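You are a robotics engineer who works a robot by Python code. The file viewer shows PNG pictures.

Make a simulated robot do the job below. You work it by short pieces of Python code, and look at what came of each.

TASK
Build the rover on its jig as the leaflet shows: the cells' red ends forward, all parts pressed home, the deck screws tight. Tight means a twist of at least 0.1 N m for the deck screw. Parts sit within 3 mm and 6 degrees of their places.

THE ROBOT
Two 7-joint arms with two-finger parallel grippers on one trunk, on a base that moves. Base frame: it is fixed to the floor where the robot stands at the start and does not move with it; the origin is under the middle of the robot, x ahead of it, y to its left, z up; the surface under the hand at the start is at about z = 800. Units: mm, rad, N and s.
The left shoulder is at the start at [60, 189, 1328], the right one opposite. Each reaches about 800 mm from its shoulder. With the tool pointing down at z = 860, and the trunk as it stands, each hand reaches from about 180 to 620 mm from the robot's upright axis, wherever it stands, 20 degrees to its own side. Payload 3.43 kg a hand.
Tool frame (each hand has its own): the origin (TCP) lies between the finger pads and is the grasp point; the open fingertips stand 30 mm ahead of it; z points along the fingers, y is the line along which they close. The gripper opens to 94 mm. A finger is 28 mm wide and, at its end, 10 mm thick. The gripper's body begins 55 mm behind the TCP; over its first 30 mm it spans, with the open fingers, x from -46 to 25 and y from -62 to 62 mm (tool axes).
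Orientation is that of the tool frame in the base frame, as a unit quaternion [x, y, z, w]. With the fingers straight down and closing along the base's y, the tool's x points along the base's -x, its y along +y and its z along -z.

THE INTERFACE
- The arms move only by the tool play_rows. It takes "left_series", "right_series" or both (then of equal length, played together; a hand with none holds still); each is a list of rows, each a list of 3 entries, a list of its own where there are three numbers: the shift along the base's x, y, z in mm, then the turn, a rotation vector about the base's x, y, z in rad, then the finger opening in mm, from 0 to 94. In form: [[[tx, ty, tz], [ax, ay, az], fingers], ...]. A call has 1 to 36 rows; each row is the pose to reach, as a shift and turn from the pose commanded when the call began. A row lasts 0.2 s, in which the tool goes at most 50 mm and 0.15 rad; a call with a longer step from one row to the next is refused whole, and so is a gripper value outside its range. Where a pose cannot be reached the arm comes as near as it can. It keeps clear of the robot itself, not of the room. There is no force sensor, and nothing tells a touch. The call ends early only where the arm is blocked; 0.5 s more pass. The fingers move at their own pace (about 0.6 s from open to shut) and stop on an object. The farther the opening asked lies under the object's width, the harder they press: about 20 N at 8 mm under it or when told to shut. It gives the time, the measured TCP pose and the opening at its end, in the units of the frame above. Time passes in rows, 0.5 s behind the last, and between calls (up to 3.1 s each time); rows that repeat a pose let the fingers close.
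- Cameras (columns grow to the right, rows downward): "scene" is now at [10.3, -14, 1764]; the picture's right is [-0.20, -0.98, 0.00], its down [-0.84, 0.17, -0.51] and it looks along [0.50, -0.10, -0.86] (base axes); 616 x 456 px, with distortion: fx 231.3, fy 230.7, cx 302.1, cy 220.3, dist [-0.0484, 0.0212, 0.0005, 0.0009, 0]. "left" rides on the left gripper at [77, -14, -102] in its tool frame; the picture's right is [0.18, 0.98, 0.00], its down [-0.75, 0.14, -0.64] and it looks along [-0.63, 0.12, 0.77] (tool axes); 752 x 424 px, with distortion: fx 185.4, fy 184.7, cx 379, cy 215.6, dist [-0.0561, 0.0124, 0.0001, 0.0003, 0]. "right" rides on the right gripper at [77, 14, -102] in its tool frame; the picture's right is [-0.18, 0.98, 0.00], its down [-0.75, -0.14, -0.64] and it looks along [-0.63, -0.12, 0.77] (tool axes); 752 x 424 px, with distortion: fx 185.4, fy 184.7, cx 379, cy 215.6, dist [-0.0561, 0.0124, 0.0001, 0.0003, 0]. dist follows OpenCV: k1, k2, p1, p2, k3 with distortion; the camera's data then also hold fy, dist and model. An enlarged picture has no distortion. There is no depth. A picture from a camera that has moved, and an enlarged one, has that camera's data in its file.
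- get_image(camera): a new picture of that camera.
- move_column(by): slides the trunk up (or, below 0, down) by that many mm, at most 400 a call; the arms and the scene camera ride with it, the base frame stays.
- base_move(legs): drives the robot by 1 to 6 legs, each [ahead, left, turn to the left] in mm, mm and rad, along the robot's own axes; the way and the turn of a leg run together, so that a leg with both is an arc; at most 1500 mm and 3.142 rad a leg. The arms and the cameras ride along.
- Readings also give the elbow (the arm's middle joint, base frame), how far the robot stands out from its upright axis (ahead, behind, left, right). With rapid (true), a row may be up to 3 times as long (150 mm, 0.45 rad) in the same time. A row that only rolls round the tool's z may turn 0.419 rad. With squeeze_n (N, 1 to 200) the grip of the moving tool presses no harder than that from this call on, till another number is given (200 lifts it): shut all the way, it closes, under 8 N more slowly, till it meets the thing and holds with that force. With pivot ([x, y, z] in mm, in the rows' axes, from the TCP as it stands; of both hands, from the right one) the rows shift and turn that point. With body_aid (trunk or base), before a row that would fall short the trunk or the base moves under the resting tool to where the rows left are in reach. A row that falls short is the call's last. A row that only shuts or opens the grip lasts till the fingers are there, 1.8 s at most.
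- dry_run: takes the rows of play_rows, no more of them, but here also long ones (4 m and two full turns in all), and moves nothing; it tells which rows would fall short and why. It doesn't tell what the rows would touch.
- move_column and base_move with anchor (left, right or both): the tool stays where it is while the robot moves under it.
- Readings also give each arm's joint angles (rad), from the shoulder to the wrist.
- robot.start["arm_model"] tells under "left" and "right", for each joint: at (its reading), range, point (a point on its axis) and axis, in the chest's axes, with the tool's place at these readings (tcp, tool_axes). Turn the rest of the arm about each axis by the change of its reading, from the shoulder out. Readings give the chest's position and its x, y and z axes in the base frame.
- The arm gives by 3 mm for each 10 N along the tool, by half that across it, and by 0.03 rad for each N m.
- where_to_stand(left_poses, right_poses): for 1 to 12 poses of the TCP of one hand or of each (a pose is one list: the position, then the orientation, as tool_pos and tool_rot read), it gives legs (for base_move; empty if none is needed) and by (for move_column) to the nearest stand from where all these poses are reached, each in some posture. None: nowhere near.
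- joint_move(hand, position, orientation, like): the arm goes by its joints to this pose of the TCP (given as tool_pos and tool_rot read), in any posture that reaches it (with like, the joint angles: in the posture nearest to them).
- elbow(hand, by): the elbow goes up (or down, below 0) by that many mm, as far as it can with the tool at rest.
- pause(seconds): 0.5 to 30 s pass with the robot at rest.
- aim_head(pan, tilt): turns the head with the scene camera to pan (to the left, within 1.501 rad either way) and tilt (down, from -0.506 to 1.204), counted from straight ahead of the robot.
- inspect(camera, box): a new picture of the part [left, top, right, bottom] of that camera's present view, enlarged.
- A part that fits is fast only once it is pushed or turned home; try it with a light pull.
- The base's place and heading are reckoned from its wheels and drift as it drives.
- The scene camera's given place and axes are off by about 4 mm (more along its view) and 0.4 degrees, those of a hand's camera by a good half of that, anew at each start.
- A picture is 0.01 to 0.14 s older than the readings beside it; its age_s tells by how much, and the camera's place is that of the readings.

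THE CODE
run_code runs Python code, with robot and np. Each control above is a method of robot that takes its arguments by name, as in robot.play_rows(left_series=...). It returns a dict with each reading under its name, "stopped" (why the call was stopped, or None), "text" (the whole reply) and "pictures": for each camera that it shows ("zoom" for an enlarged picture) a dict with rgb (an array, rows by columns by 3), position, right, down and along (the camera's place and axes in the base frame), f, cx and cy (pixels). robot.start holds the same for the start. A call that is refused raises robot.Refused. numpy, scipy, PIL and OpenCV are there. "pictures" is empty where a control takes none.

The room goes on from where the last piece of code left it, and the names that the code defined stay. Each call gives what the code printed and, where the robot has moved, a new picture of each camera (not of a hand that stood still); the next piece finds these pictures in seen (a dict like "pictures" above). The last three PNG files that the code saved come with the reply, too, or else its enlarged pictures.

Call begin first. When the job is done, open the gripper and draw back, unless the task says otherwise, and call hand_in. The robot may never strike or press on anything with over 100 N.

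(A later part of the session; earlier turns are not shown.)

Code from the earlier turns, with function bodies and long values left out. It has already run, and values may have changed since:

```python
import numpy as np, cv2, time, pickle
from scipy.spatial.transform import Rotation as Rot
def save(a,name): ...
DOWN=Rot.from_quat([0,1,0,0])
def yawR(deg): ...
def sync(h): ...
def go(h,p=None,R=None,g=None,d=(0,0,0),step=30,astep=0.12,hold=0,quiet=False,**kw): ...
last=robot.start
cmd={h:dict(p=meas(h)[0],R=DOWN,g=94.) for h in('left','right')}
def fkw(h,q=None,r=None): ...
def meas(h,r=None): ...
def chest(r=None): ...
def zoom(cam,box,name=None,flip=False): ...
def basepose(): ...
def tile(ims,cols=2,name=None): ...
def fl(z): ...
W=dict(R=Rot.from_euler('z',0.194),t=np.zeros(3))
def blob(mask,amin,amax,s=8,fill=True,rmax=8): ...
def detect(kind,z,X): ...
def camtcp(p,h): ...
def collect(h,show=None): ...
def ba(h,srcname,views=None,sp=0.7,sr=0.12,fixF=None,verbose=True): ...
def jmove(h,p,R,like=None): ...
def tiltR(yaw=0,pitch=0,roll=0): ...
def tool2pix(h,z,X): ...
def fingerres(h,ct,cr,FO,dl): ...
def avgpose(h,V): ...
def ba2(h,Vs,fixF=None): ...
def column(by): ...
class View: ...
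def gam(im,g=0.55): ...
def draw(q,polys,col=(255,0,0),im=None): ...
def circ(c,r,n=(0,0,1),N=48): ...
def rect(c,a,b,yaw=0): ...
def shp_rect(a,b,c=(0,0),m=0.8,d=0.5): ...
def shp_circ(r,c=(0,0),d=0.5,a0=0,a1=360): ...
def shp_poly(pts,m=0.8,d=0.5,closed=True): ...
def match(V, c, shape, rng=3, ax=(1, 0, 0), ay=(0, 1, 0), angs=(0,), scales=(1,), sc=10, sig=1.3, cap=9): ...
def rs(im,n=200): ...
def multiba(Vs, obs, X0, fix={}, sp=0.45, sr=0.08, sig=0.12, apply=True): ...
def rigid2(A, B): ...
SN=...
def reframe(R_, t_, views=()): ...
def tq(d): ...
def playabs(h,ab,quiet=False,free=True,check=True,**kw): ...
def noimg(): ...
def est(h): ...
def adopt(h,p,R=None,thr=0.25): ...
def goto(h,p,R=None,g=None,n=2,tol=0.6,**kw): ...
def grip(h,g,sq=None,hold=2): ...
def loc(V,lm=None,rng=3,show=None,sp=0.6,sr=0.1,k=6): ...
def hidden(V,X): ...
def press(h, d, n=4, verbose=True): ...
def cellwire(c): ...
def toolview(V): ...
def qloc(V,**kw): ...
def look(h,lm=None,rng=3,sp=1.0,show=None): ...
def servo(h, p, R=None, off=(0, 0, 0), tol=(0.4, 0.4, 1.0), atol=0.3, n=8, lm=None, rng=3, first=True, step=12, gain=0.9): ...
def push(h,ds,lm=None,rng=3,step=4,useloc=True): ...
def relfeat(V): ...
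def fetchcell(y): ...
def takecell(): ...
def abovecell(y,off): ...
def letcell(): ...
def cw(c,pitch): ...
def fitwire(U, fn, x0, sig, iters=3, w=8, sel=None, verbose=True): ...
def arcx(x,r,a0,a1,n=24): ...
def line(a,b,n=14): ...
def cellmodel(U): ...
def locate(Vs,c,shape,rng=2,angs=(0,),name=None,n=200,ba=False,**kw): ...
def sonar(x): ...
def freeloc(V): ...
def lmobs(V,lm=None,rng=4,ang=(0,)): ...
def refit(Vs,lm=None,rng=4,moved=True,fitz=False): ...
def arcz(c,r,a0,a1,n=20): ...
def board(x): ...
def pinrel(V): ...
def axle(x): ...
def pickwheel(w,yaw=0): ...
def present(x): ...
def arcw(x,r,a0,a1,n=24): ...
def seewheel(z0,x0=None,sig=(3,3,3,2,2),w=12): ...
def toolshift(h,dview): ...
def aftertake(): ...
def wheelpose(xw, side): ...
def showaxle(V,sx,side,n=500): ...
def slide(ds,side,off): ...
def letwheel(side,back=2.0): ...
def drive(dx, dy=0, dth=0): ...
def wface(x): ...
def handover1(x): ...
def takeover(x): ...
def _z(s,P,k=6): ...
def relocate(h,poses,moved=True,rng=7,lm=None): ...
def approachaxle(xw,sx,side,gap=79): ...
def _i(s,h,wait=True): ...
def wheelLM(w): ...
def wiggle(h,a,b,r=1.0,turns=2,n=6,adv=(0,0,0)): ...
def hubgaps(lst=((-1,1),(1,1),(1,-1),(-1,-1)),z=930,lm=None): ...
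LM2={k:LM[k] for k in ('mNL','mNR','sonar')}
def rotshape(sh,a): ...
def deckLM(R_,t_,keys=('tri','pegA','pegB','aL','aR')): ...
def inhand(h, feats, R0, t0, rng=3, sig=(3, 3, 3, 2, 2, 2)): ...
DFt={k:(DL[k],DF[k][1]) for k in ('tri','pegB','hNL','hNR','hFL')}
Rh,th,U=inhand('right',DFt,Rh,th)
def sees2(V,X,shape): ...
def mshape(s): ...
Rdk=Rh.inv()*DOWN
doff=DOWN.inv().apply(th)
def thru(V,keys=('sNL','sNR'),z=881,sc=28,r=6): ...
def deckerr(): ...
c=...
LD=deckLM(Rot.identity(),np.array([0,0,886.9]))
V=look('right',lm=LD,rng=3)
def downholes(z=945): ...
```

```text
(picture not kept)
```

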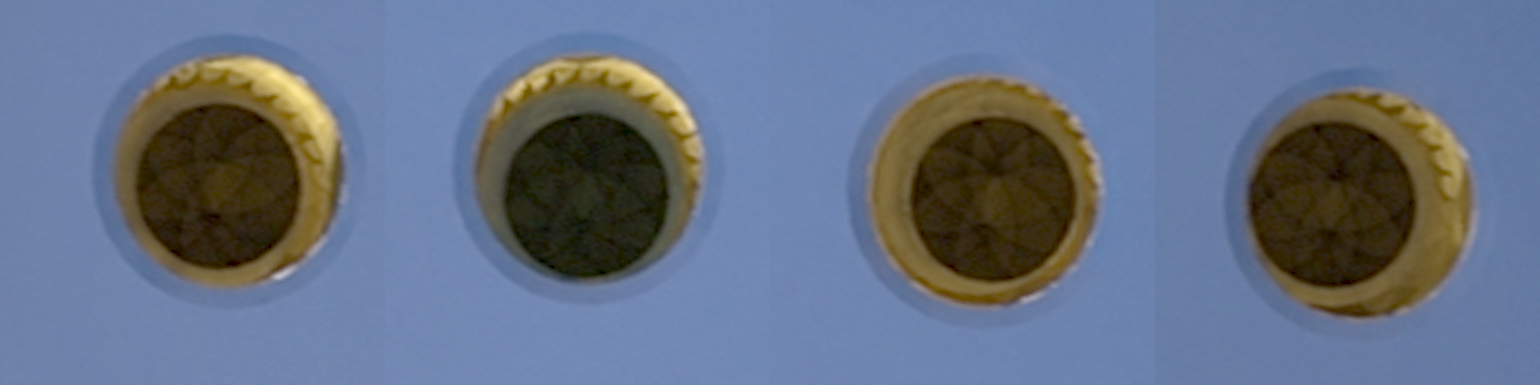

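```python
sync('right')
go('right',p=[20,-200,970],quiet=True)
XV=[]
for p_,yaw in [([-35,-410,875],0),([-42,-410,875],-90),([-42,-410,875],90),([-70,-410,860],0)]:
    go('right',p=np.array(p_)+[0,0,0 if XV else 50],R=yawR(yaw),astep=0.14,quiet=True); go('right',p=p_,quiet=True); V=View('right'); V.area(812,(-55,-25),(-470,-345),6); XV.append(V); print(V.p)
tile([gam(V.plane([-42,-408,815],[0,-1,0],[1,0,0],68,14,9,5),0.7) for V in XV],1,'a.png')
```

```text
STOPPED/OFF: None
right meas [  22.22 -199.14  963.6 ] err [ 2.22  0.86 -6.4 ] roterr(deg) [ 0.01  0.11 -0.23] gap 93.7 stopped None t 1006.7
Traceback (most recent call last):
  File "code118", line 2, in <module>
    go('right',p=[20,-200,970],quiet=True)
    ~~^^^^^^^^^^^^^^^^^^^^^^^^^^^^^^^^^^^^
RuntimeError: stopped
at 1007 s; pictures: scene, right
```

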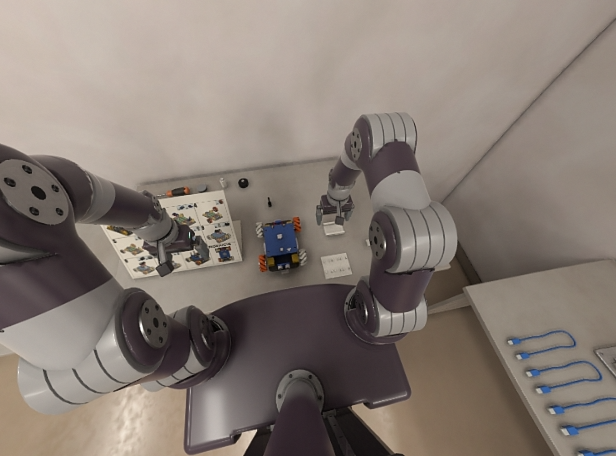

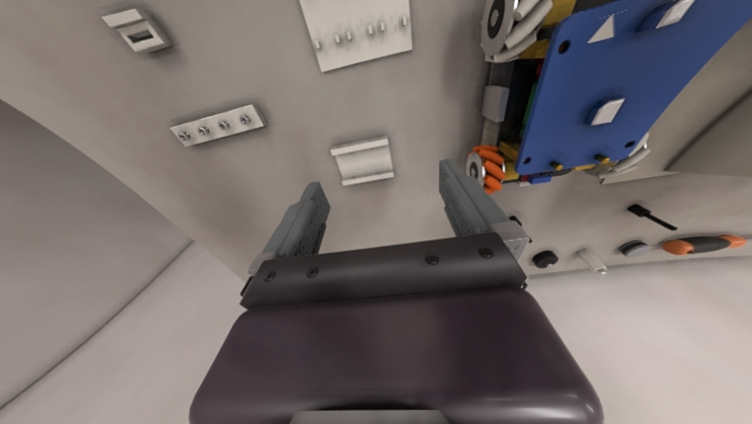

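```python
import inspect as _i, os
sync('right')
print(meas('right'), meas('left'))
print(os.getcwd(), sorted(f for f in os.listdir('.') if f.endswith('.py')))
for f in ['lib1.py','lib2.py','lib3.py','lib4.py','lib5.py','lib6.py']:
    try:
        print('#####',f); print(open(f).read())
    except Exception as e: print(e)
```

```text
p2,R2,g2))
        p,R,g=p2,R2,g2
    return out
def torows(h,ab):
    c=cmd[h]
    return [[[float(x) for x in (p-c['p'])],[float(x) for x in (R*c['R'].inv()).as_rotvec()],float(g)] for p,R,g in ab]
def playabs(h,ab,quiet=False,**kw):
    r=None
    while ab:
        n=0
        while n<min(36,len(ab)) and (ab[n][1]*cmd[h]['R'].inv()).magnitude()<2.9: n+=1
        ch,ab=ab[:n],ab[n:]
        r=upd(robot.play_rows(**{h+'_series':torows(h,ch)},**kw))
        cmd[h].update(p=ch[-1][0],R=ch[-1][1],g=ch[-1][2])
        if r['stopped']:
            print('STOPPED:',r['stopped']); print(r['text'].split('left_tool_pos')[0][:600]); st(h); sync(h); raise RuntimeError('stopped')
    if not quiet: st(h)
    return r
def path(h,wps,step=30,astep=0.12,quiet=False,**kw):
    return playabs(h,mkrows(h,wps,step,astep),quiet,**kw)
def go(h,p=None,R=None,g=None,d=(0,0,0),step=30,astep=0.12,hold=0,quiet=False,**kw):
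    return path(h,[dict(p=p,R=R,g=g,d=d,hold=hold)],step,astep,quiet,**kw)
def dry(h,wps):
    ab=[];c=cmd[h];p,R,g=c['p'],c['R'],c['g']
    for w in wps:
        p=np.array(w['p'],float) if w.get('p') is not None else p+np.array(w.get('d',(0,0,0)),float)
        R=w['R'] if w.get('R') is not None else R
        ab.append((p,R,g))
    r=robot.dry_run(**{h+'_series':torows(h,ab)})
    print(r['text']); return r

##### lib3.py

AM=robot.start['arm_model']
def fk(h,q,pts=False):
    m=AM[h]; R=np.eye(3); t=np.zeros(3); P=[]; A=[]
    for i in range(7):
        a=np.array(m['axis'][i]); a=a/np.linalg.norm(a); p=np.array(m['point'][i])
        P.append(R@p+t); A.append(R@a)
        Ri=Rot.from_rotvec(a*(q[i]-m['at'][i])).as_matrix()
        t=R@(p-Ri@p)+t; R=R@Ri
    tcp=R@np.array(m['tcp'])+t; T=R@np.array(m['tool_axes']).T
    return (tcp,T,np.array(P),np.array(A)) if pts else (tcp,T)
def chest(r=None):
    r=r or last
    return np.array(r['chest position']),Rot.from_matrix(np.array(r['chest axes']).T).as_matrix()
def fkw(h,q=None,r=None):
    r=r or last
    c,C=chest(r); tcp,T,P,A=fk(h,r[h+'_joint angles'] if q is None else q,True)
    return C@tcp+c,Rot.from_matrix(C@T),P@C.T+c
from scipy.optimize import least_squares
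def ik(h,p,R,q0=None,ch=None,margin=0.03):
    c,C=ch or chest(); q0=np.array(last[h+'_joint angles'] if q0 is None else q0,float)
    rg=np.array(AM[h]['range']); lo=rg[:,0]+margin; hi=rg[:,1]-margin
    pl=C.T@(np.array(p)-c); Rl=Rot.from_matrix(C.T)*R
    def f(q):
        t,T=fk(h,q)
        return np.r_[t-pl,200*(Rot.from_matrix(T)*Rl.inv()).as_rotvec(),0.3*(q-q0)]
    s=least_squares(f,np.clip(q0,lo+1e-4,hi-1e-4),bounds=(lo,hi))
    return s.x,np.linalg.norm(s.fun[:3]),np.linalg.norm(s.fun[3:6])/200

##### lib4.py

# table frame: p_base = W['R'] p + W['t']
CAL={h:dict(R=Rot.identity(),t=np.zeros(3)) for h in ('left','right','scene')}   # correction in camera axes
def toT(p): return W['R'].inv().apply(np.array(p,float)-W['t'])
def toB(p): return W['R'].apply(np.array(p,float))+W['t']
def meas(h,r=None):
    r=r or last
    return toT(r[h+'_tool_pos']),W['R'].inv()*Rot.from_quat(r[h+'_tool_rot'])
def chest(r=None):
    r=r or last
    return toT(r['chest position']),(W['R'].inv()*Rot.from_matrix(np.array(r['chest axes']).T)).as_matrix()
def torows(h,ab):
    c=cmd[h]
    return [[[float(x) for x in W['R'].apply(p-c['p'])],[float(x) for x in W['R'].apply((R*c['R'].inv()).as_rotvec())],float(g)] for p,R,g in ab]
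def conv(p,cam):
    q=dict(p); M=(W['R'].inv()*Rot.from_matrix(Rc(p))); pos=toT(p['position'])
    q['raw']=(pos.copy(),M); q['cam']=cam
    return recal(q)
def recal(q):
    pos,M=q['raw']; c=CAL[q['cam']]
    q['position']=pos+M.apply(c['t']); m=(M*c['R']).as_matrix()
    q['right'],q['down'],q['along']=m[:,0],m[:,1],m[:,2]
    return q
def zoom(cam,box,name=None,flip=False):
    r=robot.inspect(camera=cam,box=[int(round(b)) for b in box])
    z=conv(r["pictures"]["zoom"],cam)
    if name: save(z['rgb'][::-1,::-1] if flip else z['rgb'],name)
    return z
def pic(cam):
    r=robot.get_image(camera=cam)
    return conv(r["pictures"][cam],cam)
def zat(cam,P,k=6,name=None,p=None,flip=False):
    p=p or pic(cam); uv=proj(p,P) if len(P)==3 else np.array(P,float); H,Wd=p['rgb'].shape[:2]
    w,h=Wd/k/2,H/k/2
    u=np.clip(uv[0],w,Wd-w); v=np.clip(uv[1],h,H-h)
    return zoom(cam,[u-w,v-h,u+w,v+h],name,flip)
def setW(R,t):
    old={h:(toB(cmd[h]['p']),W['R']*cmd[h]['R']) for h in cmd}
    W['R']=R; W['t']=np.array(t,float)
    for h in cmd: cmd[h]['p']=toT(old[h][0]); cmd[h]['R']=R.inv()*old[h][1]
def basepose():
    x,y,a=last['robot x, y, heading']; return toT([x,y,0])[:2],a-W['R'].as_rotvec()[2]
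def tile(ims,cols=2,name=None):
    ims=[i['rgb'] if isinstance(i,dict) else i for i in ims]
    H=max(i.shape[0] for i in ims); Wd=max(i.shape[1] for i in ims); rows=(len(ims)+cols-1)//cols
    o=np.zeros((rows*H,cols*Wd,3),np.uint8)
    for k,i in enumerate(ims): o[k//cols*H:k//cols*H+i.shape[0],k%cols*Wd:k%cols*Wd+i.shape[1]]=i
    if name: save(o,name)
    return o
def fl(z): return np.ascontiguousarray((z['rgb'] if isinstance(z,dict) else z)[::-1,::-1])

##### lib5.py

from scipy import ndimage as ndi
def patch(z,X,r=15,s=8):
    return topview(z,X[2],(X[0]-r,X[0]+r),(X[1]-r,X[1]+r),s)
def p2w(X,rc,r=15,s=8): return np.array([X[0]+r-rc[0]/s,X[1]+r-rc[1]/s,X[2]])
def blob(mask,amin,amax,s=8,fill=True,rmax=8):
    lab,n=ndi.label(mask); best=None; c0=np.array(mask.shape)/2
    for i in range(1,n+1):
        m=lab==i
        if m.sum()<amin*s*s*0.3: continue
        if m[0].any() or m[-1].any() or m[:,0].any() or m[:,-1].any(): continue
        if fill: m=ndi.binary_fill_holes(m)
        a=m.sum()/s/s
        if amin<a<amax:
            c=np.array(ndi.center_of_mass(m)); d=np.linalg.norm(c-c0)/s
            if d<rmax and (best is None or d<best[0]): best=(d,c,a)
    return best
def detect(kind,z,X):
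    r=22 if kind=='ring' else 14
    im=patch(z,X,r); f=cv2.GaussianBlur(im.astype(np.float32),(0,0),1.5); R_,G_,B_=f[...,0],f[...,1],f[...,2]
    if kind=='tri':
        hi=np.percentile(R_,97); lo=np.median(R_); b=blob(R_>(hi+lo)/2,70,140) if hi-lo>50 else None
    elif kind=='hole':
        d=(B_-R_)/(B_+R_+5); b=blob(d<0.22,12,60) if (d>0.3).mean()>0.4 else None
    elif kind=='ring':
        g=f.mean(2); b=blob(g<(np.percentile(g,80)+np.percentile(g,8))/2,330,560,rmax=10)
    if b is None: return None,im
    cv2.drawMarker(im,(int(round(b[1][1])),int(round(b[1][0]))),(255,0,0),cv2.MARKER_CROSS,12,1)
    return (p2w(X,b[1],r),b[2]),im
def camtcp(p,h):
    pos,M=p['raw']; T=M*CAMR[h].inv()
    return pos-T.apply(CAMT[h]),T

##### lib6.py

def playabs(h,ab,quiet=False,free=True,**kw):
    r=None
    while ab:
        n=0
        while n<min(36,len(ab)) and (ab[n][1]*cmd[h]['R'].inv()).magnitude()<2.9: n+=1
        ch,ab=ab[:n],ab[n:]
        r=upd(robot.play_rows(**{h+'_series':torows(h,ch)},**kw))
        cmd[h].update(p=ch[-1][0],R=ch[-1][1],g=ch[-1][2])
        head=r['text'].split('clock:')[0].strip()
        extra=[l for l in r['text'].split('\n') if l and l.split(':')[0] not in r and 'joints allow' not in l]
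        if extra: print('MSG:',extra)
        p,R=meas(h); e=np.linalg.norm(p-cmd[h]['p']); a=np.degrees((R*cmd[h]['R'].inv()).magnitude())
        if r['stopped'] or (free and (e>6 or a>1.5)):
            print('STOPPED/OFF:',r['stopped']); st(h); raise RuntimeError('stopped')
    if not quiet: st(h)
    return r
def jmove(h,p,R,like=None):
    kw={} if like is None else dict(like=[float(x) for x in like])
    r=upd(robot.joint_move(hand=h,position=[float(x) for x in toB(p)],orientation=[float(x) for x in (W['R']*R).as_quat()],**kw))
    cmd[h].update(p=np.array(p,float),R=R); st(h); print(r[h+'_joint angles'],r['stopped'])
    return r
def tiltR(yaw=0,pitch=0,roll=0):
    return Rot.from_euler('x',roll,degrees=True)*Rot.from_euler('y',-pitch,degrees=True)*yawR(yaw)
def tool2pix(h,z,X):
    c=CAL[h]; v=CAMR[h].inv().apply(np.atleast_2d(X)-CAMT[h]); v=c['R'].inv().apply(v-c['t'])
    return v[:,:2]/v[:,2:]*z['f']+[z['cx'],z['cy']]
at 1007 s; pictures: none, as the robot has not moved
```

```python
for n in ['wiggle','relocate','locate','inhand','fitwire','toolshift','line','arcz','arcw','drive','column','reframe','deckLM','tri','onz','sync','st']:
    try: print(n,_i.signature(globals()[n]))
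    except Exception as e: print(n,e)
print(last['right_joint angles'], chest()[0], basepose())
go('right',p=[-40,-400,920],R=DOWN,g=60)
V=View('right'); V.area(815,(-65,-20),(-475,-340),6,12)
save(V.top(818,(-80,0),(-490,-330),8,10),'a.png')
print(last['right_joint angles'])
```

```text
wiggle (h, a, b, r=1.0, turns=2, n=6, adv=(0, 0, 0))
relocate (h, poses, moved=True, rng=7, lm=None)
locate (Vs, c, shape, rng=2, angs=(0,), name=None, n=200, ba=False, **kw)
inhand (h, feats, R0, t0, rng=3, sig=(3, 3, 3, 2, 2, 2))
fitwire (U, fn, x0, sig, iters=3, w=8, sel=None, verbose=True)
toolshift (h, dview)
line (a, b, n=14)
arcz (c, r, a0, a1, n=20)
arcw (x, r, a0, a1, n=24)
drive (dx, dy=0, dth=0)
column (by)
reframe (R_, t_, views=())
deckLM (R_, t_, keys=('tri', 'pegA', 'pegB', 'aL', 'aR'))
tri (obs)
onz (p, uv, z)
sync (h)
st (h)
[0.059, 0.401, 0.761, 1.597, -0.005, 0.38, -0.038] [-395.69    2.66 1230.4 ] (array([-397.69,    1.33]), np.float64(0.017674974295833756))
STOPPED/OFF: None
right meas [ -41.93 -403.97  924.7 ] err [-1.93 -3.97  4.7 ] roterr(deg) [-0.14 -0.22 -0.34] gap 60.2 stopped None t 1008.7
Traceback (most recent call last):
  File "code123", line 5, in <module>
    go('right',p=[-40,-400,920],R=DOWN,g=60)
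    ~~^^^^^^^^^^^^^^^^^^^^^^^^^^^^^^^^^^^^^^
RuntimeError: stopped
at 1009 s; pictures: scene, right
```

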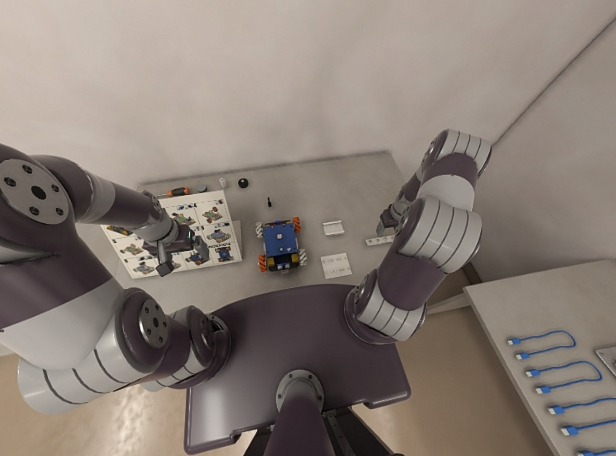

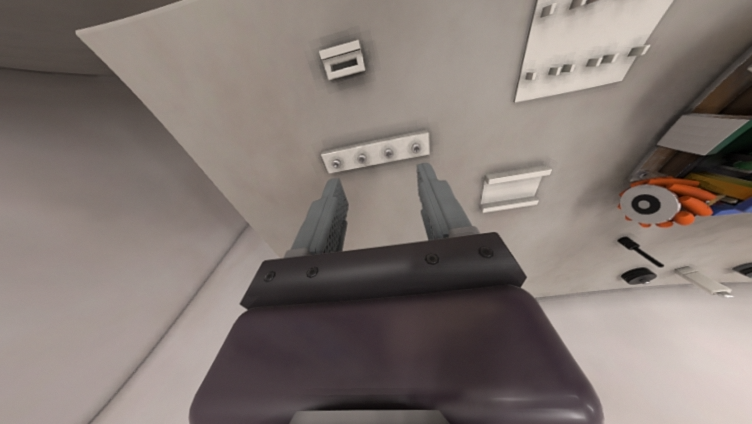

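```python
print(cmd['right']['p'], W['t'], W['R'].as_rotvec())
for i in range(3):
    e,T=est('right'); print(e, meas('right')[0], np.degrees((T*DOWN.inv()).as_rotvec()), fkw('right')[0])
adopt('right',e,T)
go('right',p=[-40,-405,900],R=DOWN,g=60)
V=View('right'); print(V.p); V.area(815,(-65,-20),(-475,-340),6,12)
save(V.top(818,(-80,0),(-490,-330),8,10),'a.png')
print(last['right_joint angles'])
```

```text
[ -40. -400.  920.] [563.   -57.27   0.  ] [0.  0.  0.2]
[ -42.01 -402.9   924.83] [ -41.91 -403.87  924.5 ] [-0.16 -0.24 -0.18] [ -43.45 -403.3   925.06]
[ -41.97 -402.73  924.83] [ -41.87 -403.67  924.5 ] [-0.17 -0.23 -0.2 ] [ -43.43 -403.23  925.09]
[ -41.97 -402.73  924.83] [ -41.87 -403.67  924.5 ] [-0.17 -0.23 -0.2 ] [ -43.43 -403.23  925.09]
right meas [ -38.14 -403.92  898.1 ] err [ 1.86  1.08 -1.9 ] roterr(deg) [-0.09  0.24  0.11] gap 60.2 stopped None t 1010.9
[ -39.33 -403.86  898.23]
[0.658, 0.614, 0.78, 1.456, -0.014, 0.293, -0.627]
at 1011 s; pictures: scene, right, n.png, a.png
```

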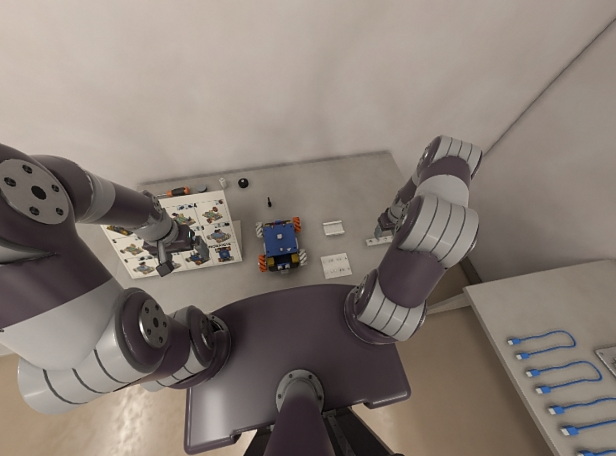

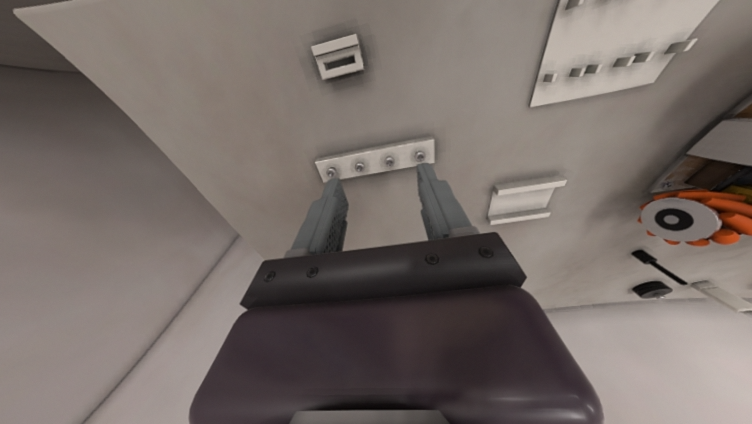

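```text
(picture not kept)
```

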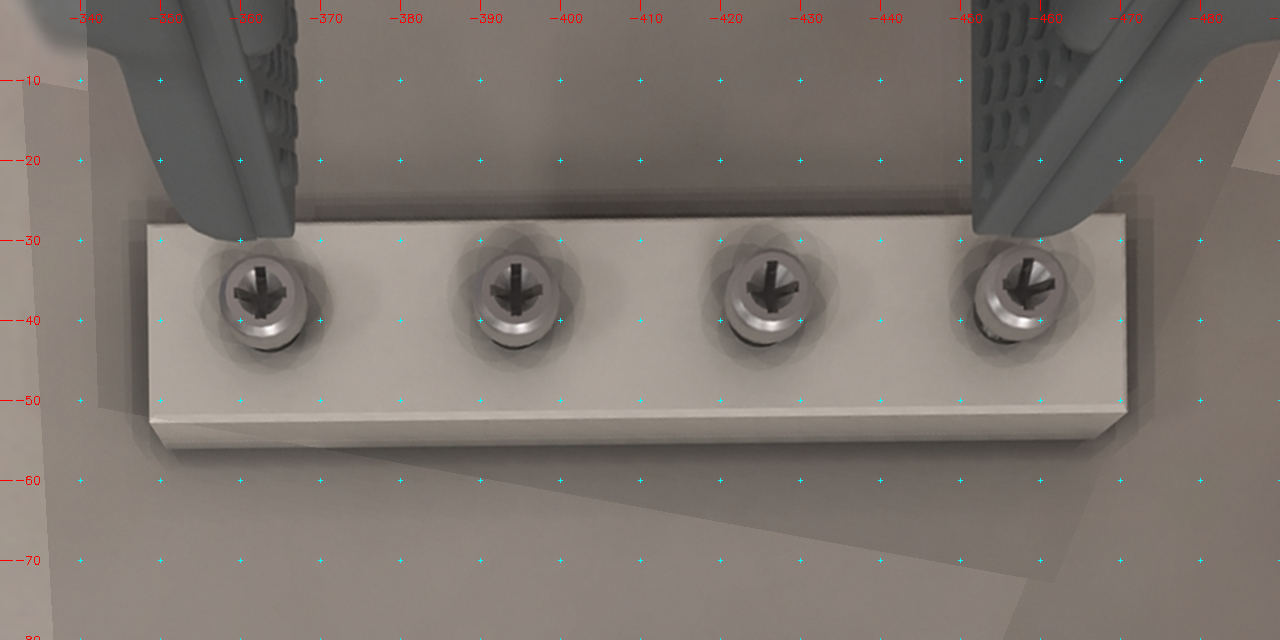

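```python
Vs=[V]
go('right',p=[10,-380,868],R=DOWN,g=94)
V2=View('right'); V2.cover([[-40,y,818] for y in (-363,-395,-427,-459)],6,90); Vs.append(V2)
go('right',p=[-85,-420,868],R=DOWN,g=94)
V3=View('right'); V3.cover([[-40,y,818] for y in (-363,-395,-427,-459)],6,90); Vs.append(V3)
print([v.o for v in Vs])
tile([v.virt([-40,-395,816],14,500,up=(1,0,0) if v is V2 else (0,0,1)) for v in Vs],3,'a.png')
```

```text
right meas [   8.77 -378.96  864.1 ] err [-1.23  1.04 -3.9 ] roterr(deg) [-0.08  0.35  0.11] gap 93.8 stopped None t 1012.4
right meas [ -88.82 -419.34  865.  ] err [-3.82  0.66 -3.  ] roterr(deg) [0.13 0.1  0.23] gap 93.8 stopped None t 1014.2
[array([-117.15, -390.65, 1000.7 ]), array([ -68.67, -365.02,  967.06]), array([-165.68, -405.88,  967.  ])]
at 1015 s; pictures: scene, right, n.png, a.png
```

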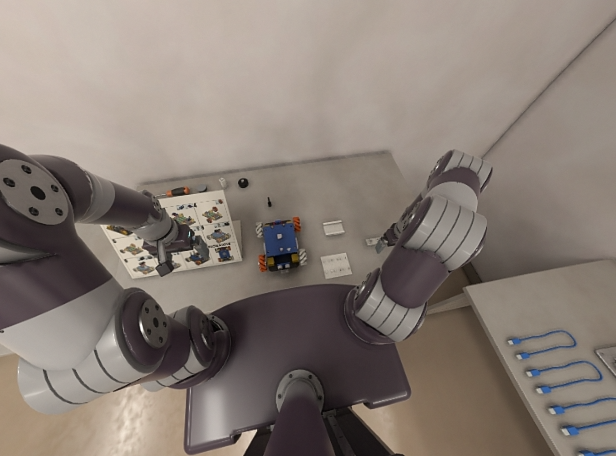

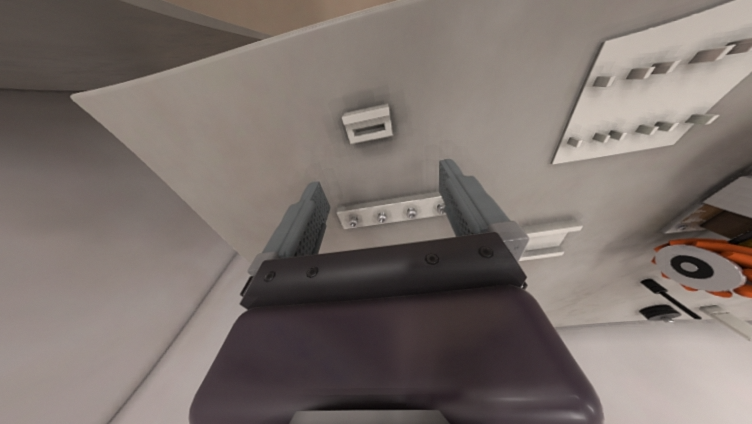

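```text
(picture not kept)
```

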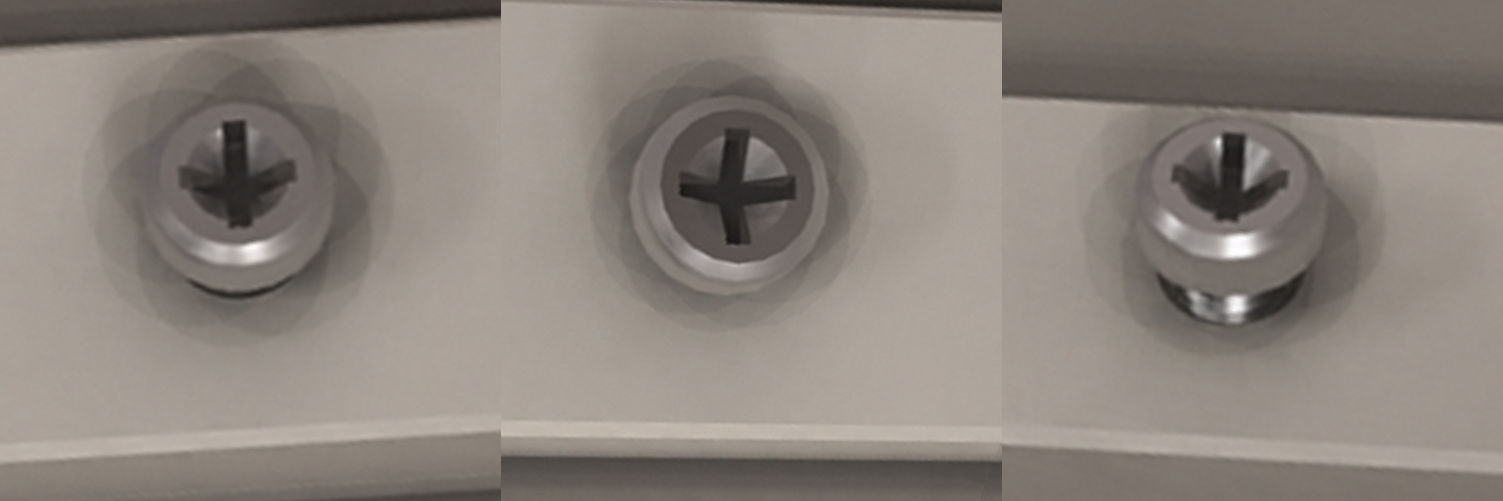

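```python
def shp_cross(L=3.3,w=0.68):
    o=[]
    for a in range(4):
        Rm=Rot.from_euler('z',90*a,degrees=True).as_matrix()[:2,:2]
        for t in np.arange(-w+0.15,w-0.1,0.25): o.append(np.r_[Rm@[L,t],Rm@[1,0]])
    return np.array(o)
HT=np.r_[shp_circ(4.2),shp_cross()]
obs=[{} for v in Vs]; ims=[]
for k,y in enumerate((-363,-395,-427,-459)):
    for i,v in enumerate(Vs):
        c=np.array([-39.0,y,821.])
        P,a,s_,sc,im=match(v,c,HT,3.5,scales=(0.95,1,1.05)); ims.append(rs(im,220)); print(k,i,P,s_,round(sc,2))
        if not (k==0 and i==2): obs[i]['s%d'%k]=P
tile(ims,6,'a.png')
X,E,res=multiba(Vs,obs,{'s%d'%k:np.array([-39.,y,821]) for k,y in enumerate((-363,-395,-427,-459))})
print(X,E,res)
```

```text
0 0 [ -37.84 -362.92  821.  ] 1 0.38
0 1 [ -37.78 -361.77  821.  ] 1 0.44
0 2 [ -39.41 -362.22  821.  ] 1 0.25
1 0 [ -37.49 -394.42  821.  ] 1 0.35
1 1 [ -37.42 -393.26  821.  ] 1 0.46
1 2 [ -39.01 -393.67  821.  ] 1 0.37
2 0 [ -37.14 -425.93  821.  ] 1 0.35
2 1 [ -37.08 -424.79  821.  ] 1 0.33
2 2 [ -38.58 -425.1   821.  ] 1 0.35
3 0 [ -36.8  -457.43  821.  ] 1 0.34
3 1 [ -36.73 -456.27  821.  ] 1 0.3
3 2 [ -38.17 -456.57  821.  ] 1 0.3
{'s0': array([ -37.2 , -361.92,  818.77]), 's1': array([ -36.86, -393.83,  818.82]), 's2': array([ -36.57, -425.71,  818.99]), 's3': array([ -36.23, -457.58,  819.05])} [[-0.32  0.6   0.04  0.01  0.01  0.01]
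 [ 0.11 -0.17 -0.11  0.   -0.01 -0.  ]
 [ 0.18 -0.31  0.07 -0.   -0.01 -0.01]] [0.03 0.03 0.   0.03 0.03 0.01 0.02 0.01 0.03 0.02 0.02]
at 1015 s; pictures: a.png
```

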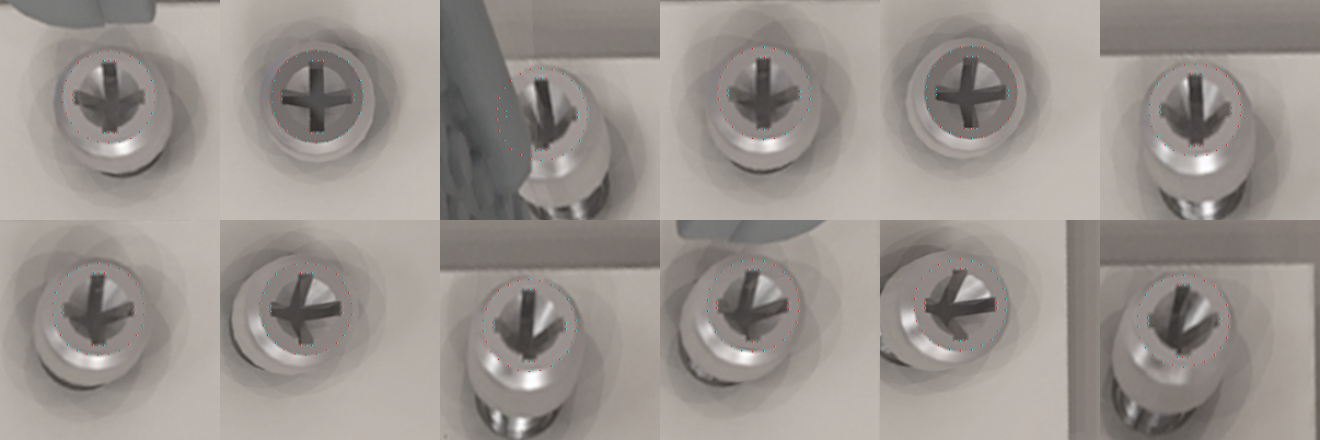

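```python
SC={k:v.copy() for k,v in X.items()}
for z in (808,810,812):
    for i,v in enumerate(Vs):
        sh=shp_poly([(12,-40),(12,40)],closed=False); sh2=shp_poly([(-12,-40),(-12,40)],closed=False)
        P,a,s_,sc,im=match(v,[-36.7,-409.7,z],np.r_[sh,sh2],3,angs=(0.6,),scales=(0.96,1,1.04,1.08))
        print(z,i,P,s_,round(sc,2))
c=SC['s1']
q=V3.virt(c+[0,0,-4],12,900)
polys=[circ(c,4.2),circ(c+[0,0,-1.5],5.5),circ(c+[0,0,-4],5.5),circ(c+[0,0,-9],3),circ(c+[0,0,-9],4)]
tile([q['rgb'],draw(q,polys)],2,'a.png')
```

```text
808 0 [ -35.9  -407.91  808.  ] 1.08 0.46
808 1 [ -36.2 -406.7  808. ] 1.08 0.11
808 2 [ -34.19 -411.48  808.  ] 1.04 0.39
810 0 [ -36.7  -407.57  810.  ] 1.08 0.54
810 1 [ -36.7 -406.7  810. ] 1.08 0.16
810 2 [ -36.61 -407.89  810.  ] 1.08 0.49
812 0 [ -37.5  -410.11  812.  ] 1.08 0.51
812 1 [ -37.12 -409.5   812.  ] 1.08 0.48
812 2 [ -38.21 -410.35  812.  ] 1.08 0.48
at 1015 s; pictures: a.png
```

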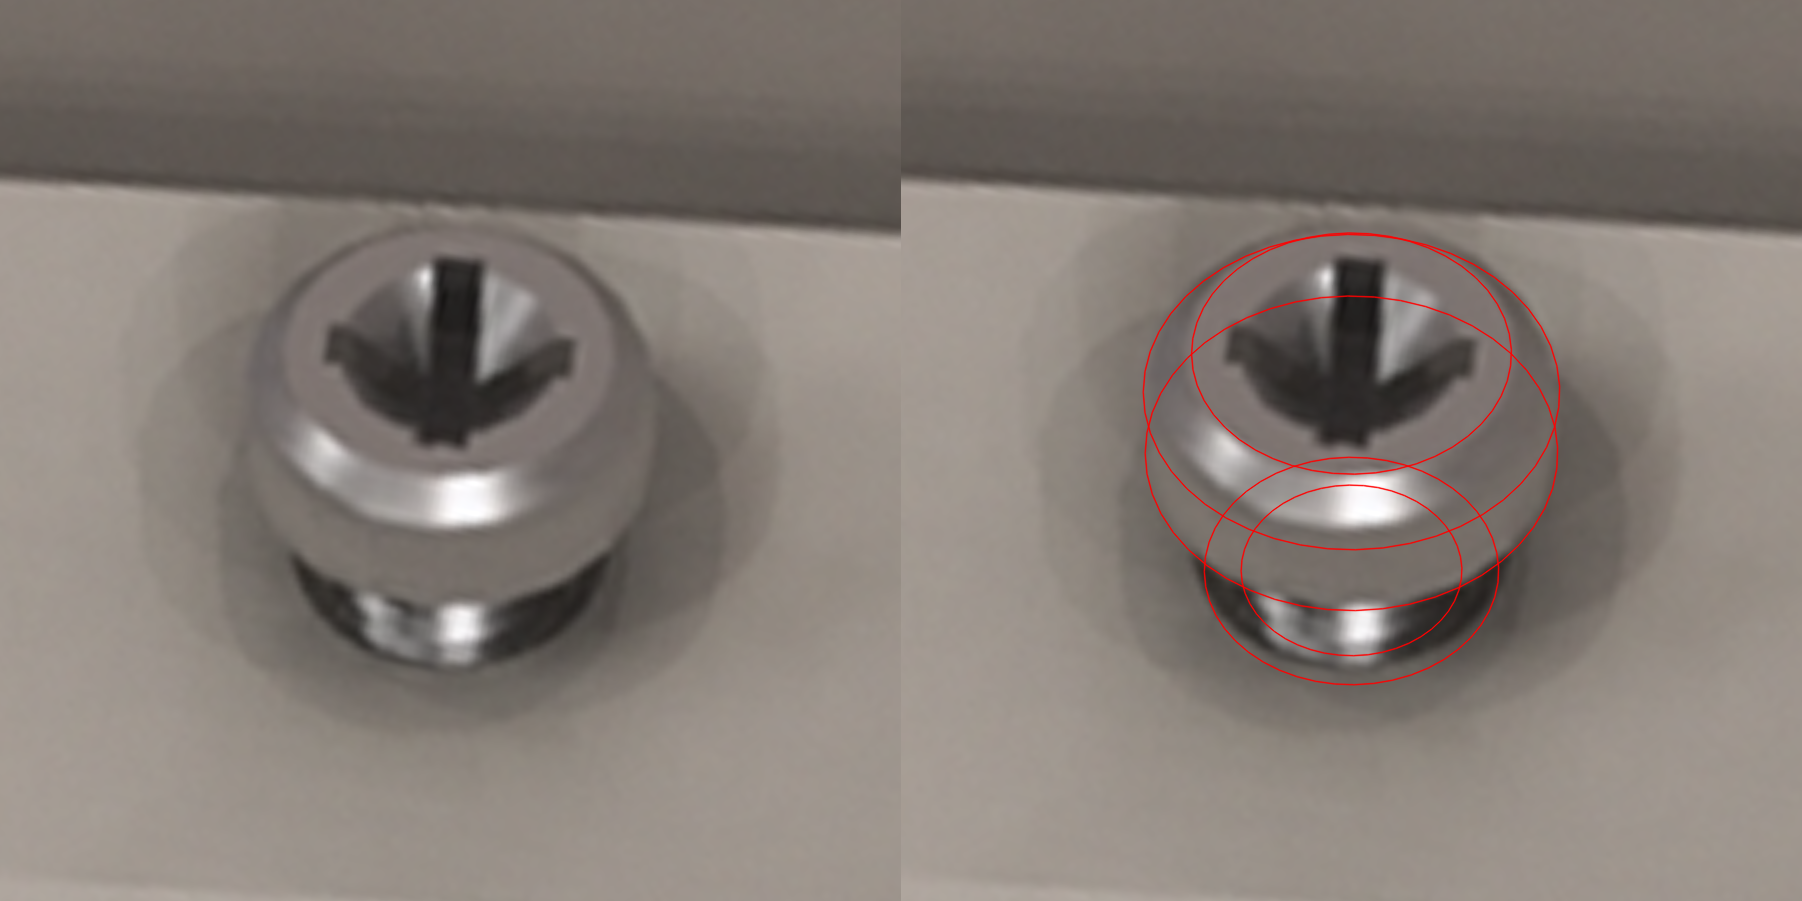

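```python
print(sorted(f for f in os.listdir('.') if f.endswith('.png')))
VL=View('left')
save(VL.full['rgb'],'a.png')
z=zoom('scene',[100,180,250,290],'b.png')
```

```text
['a.png', 'b.png', 'c.png', 'n.png', 'p0.png', 'p1.png', 'p2.png']
at 1015 s; pictures: scene, n.png, a.png, b.png
```

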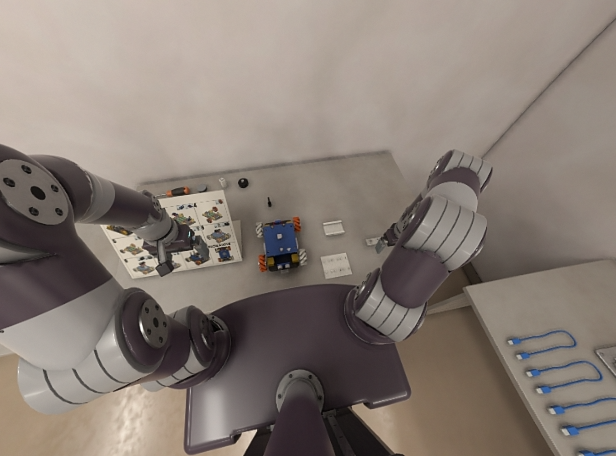

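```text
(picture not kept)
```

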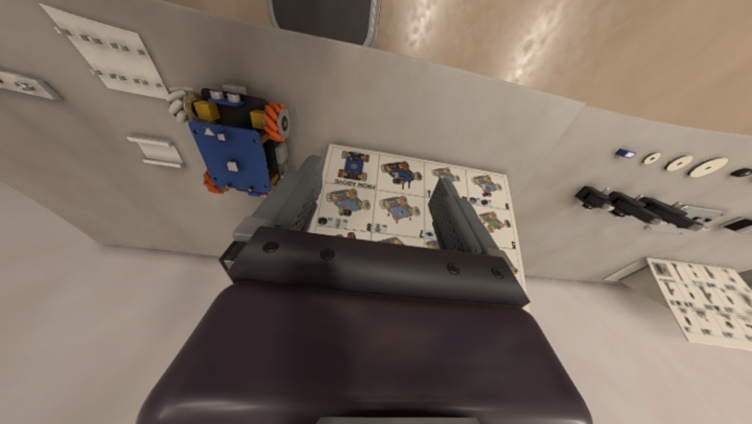

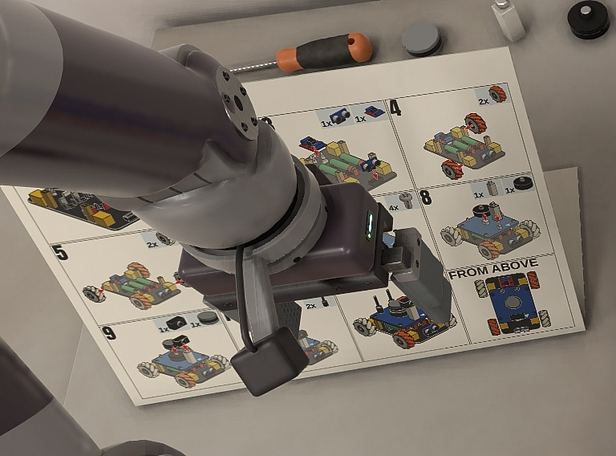

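```python
z1=zoom('left',[345,175,445,245]); z2=zoom('left',[315,140,435,225])
tile([fl(z1),fl(z2)],2,'a.png')
```

```text
at 1015 s; pictures: a.png
```

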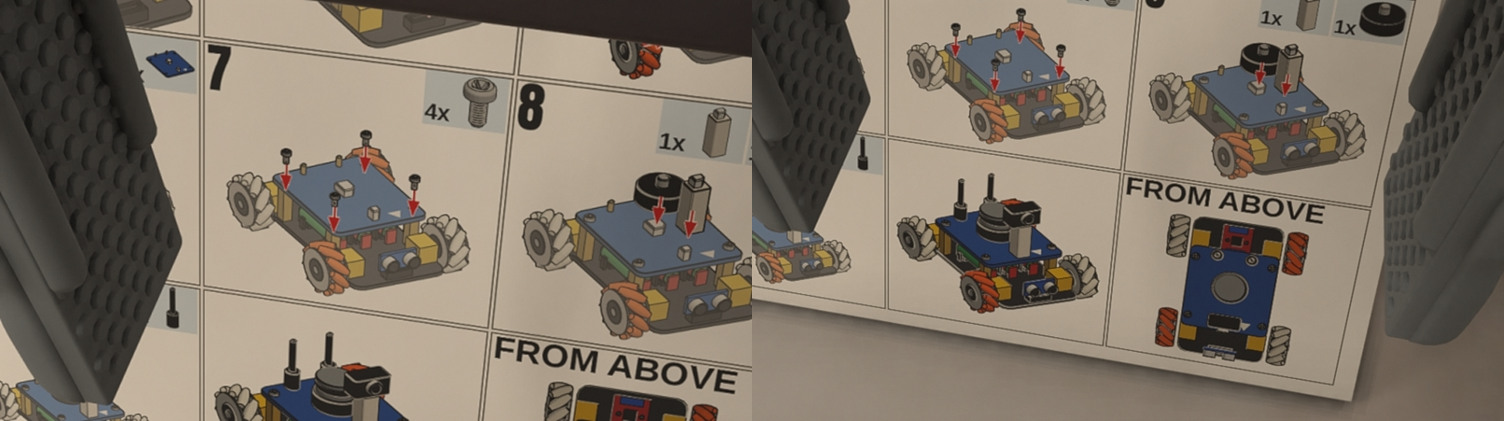

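```python
sync('left'); go('left',p=[-110,330,1140],free=False)
LS={k:(v,HT,0.27) for k,v in SC.items()}
e,T=est('right'); adopt('right',e,T)
go('right',p=[-60,-380,880],g=24,free=False)
V=servo('right',SC['s0']+[0,0,40],DOWN,lm=LS,rng=3.5,tol=(0.3,0.3,0.8))
q=V.virt(SC['s0']+[0,0,5],25,700); save(q['rgb'],'a.png')
print(last['right_joint angles'])
```

```text
left meas [-109.96  330.36 1136.6 ] err [ 0.04  0.36 -3.4 ] roterr(deg) [-0.55  0.29  0.  ] gap 89.4 stopped None t 1016.3
right meas [ -60.02 -379.99  881.2 ] err [-0.02  0.01  1.2 ] roterr(deg) [-0.04  0.29 -0.3 ] gap 23.6 stopped None t 1017.7
servo 8 err [ 0.1  -0.19 -0.18] rot [ 0.23 -0.26 -0.12] tcp [ -37.09 -362.11  858.59] loc {'s0': 0.31, 's1': 0.23, 's2': 0.32, 's3': 0.32} gap 23.6
[0.562, 0.679, 0.859, 1.417, 0.024, 0.185, -0.56]
at 1027 s; pictures: scene, right, left, n.png, a.png
```

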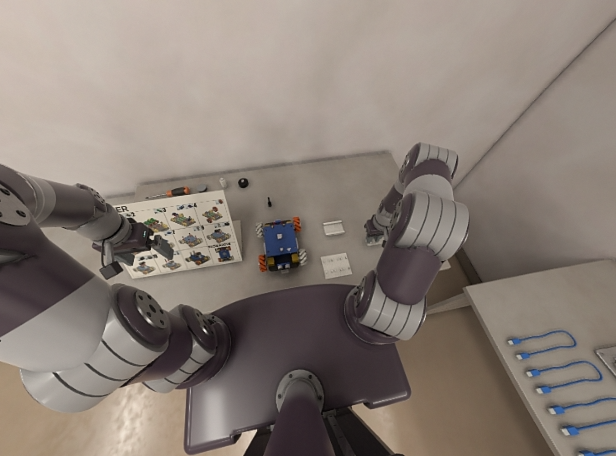

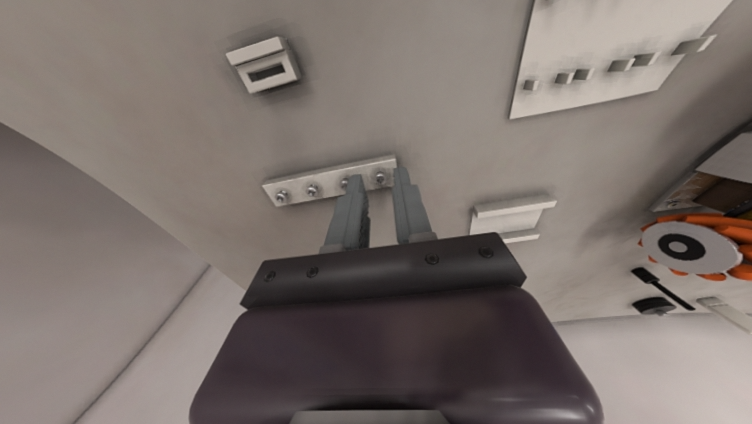

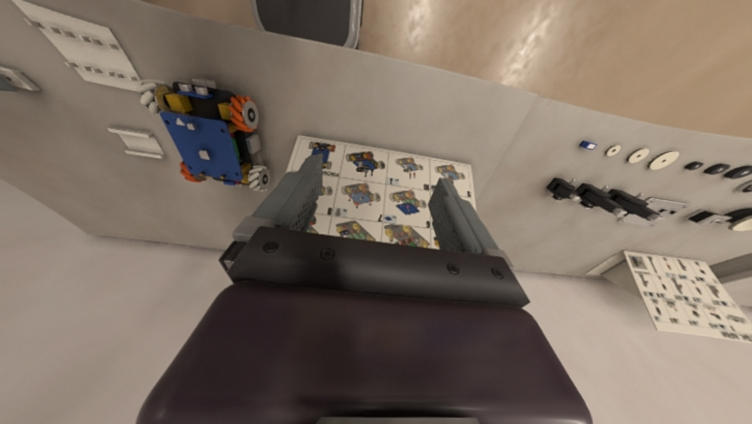

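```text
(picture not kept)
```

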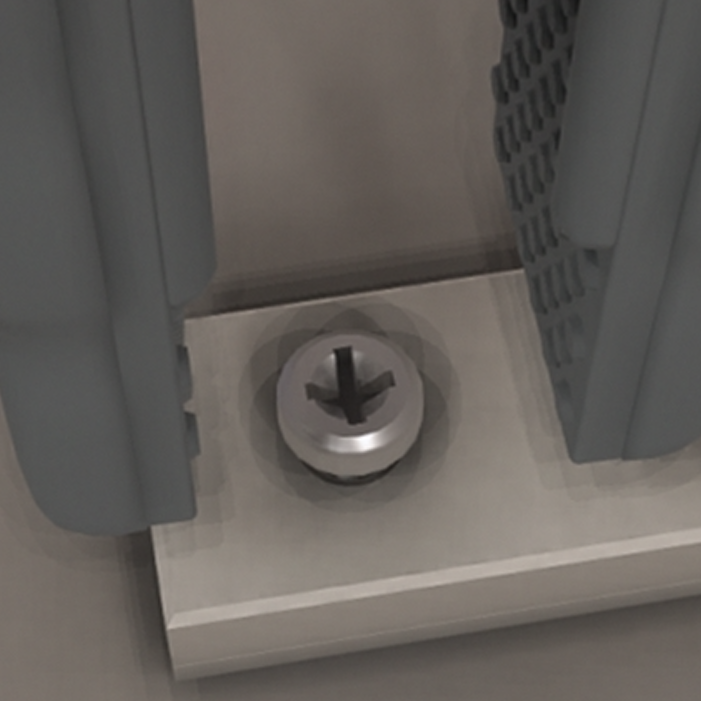

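```python
U=toolview(V3)
im=U.plane([0,-47,-15],[1,0,0],[0,0,1],25,25,14,5)
V3b=V3
save(im,'a.png')
```

```text
at 1027 s; pictures: a.png
```

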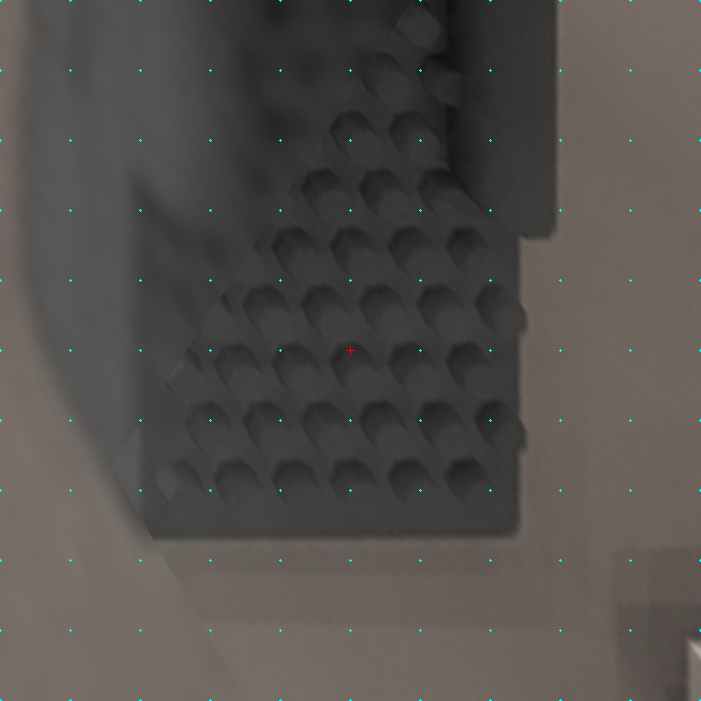

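```python
V=servo('right',SC['s0']+[0,0,24.3],DOWN,lm=LS,rng=3,tol=(0.3,0.3,0.5),atol=0.45,step=6)
grip('right',0,200)
V=look('right',LS); print(V.msg)
q=V.virt(SC['s0']+[0,0,0],16,600); save(q['rgb'],'a.png')
```

```text
servo 8 err [-0.27 -0.64  0.34] rot [-0.18  0.18 -0.07] tcp [ -37.47 -362.56  843.41] loc {'s0': 0.36, 's2': 0.3, 's3': 0.32} gap 23.6
right gap 9.8
loc {'s0': 0.27, 's1': 0.3, 's2': 0.3, 's3': 0.32} E [-0.29  0.25 -0.4   0.01  0.   -0.01] res [0.02 0.03 0.02] tcp [ -37.6  -362.55  843.66] rot [-0.16  0.25 -0.08]
at 1038 s; pictures: scene, right, n.png, a.png
```

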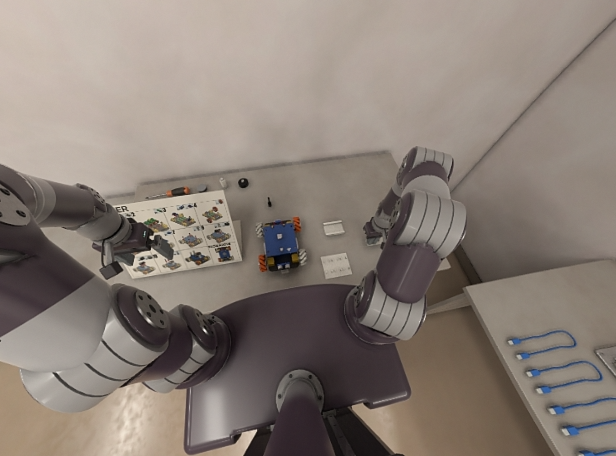

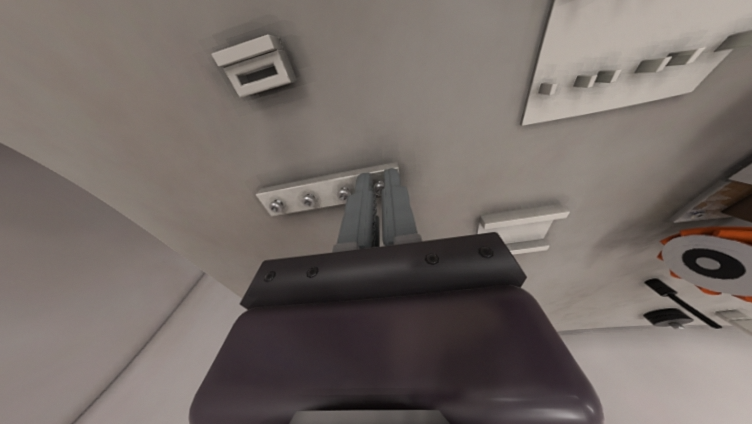

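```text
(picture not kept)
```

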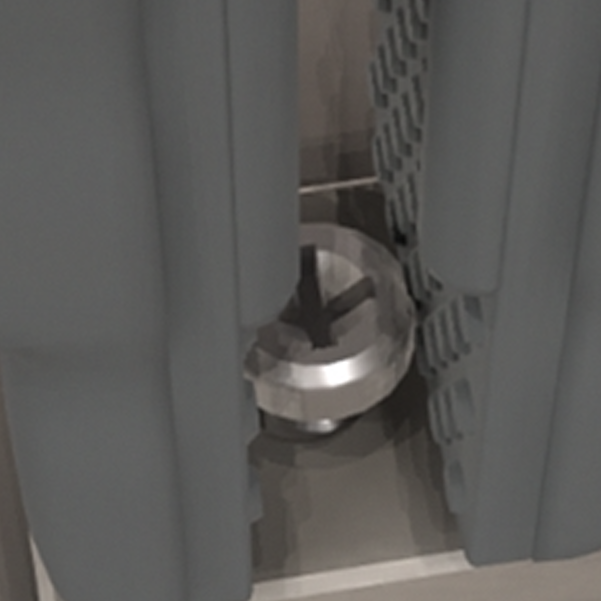

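```python
go('right',d=[0,0,14],step=4,quiet=True,free=False)
go('right',d=[0,0,30],step=12,free=False)
V=View('right'); V.zoom(V.p+V.R.apply([0,0,32]),6)
U=toolview(V)
q=U.virt([0,0,-32],16,700)
def screwwire(c,L=14,n=(0,0,1)):
    n=np.array(n,float); n/=np.linalg.norm(n); c=np.array(c,float)
    return [circ(c,4.15,n),circ(c-1.1*n,5.3,n),circ(c-4*n,5.3,n),circ(c-(4+L)*n,3,n)]
tile([gam(q,0.7),draw(q,screwwire([0.3,0,-24.8]),im=gam(q,0.7))],2,'a.png'); print(V.gap)
```

```text
right meas [ -37.9  -362.54  887.9 ] err [-0.44  0.02  0.49] roterr(deg) [-0.04 -0.05 -0.27] gap 9.8 stopped None t 1040.0
9.8
at 1041 s; pictures: scene, right, n.png, a.png
```

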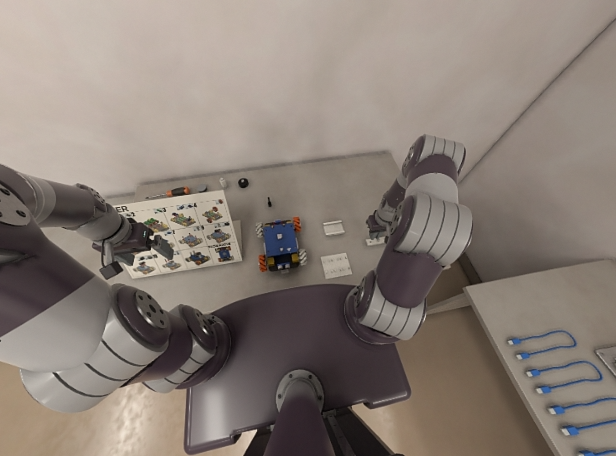

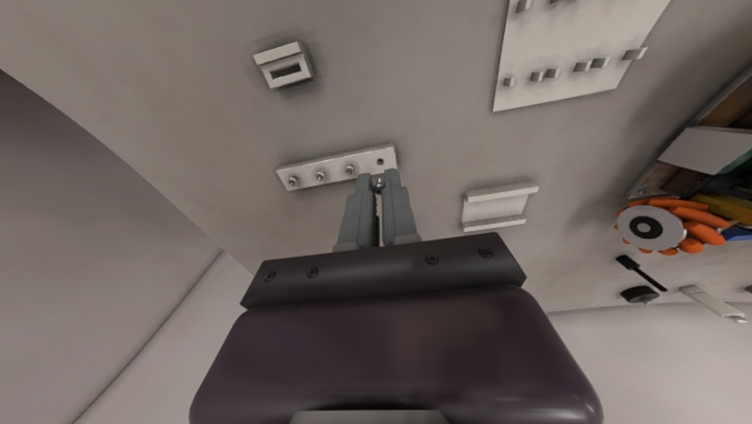

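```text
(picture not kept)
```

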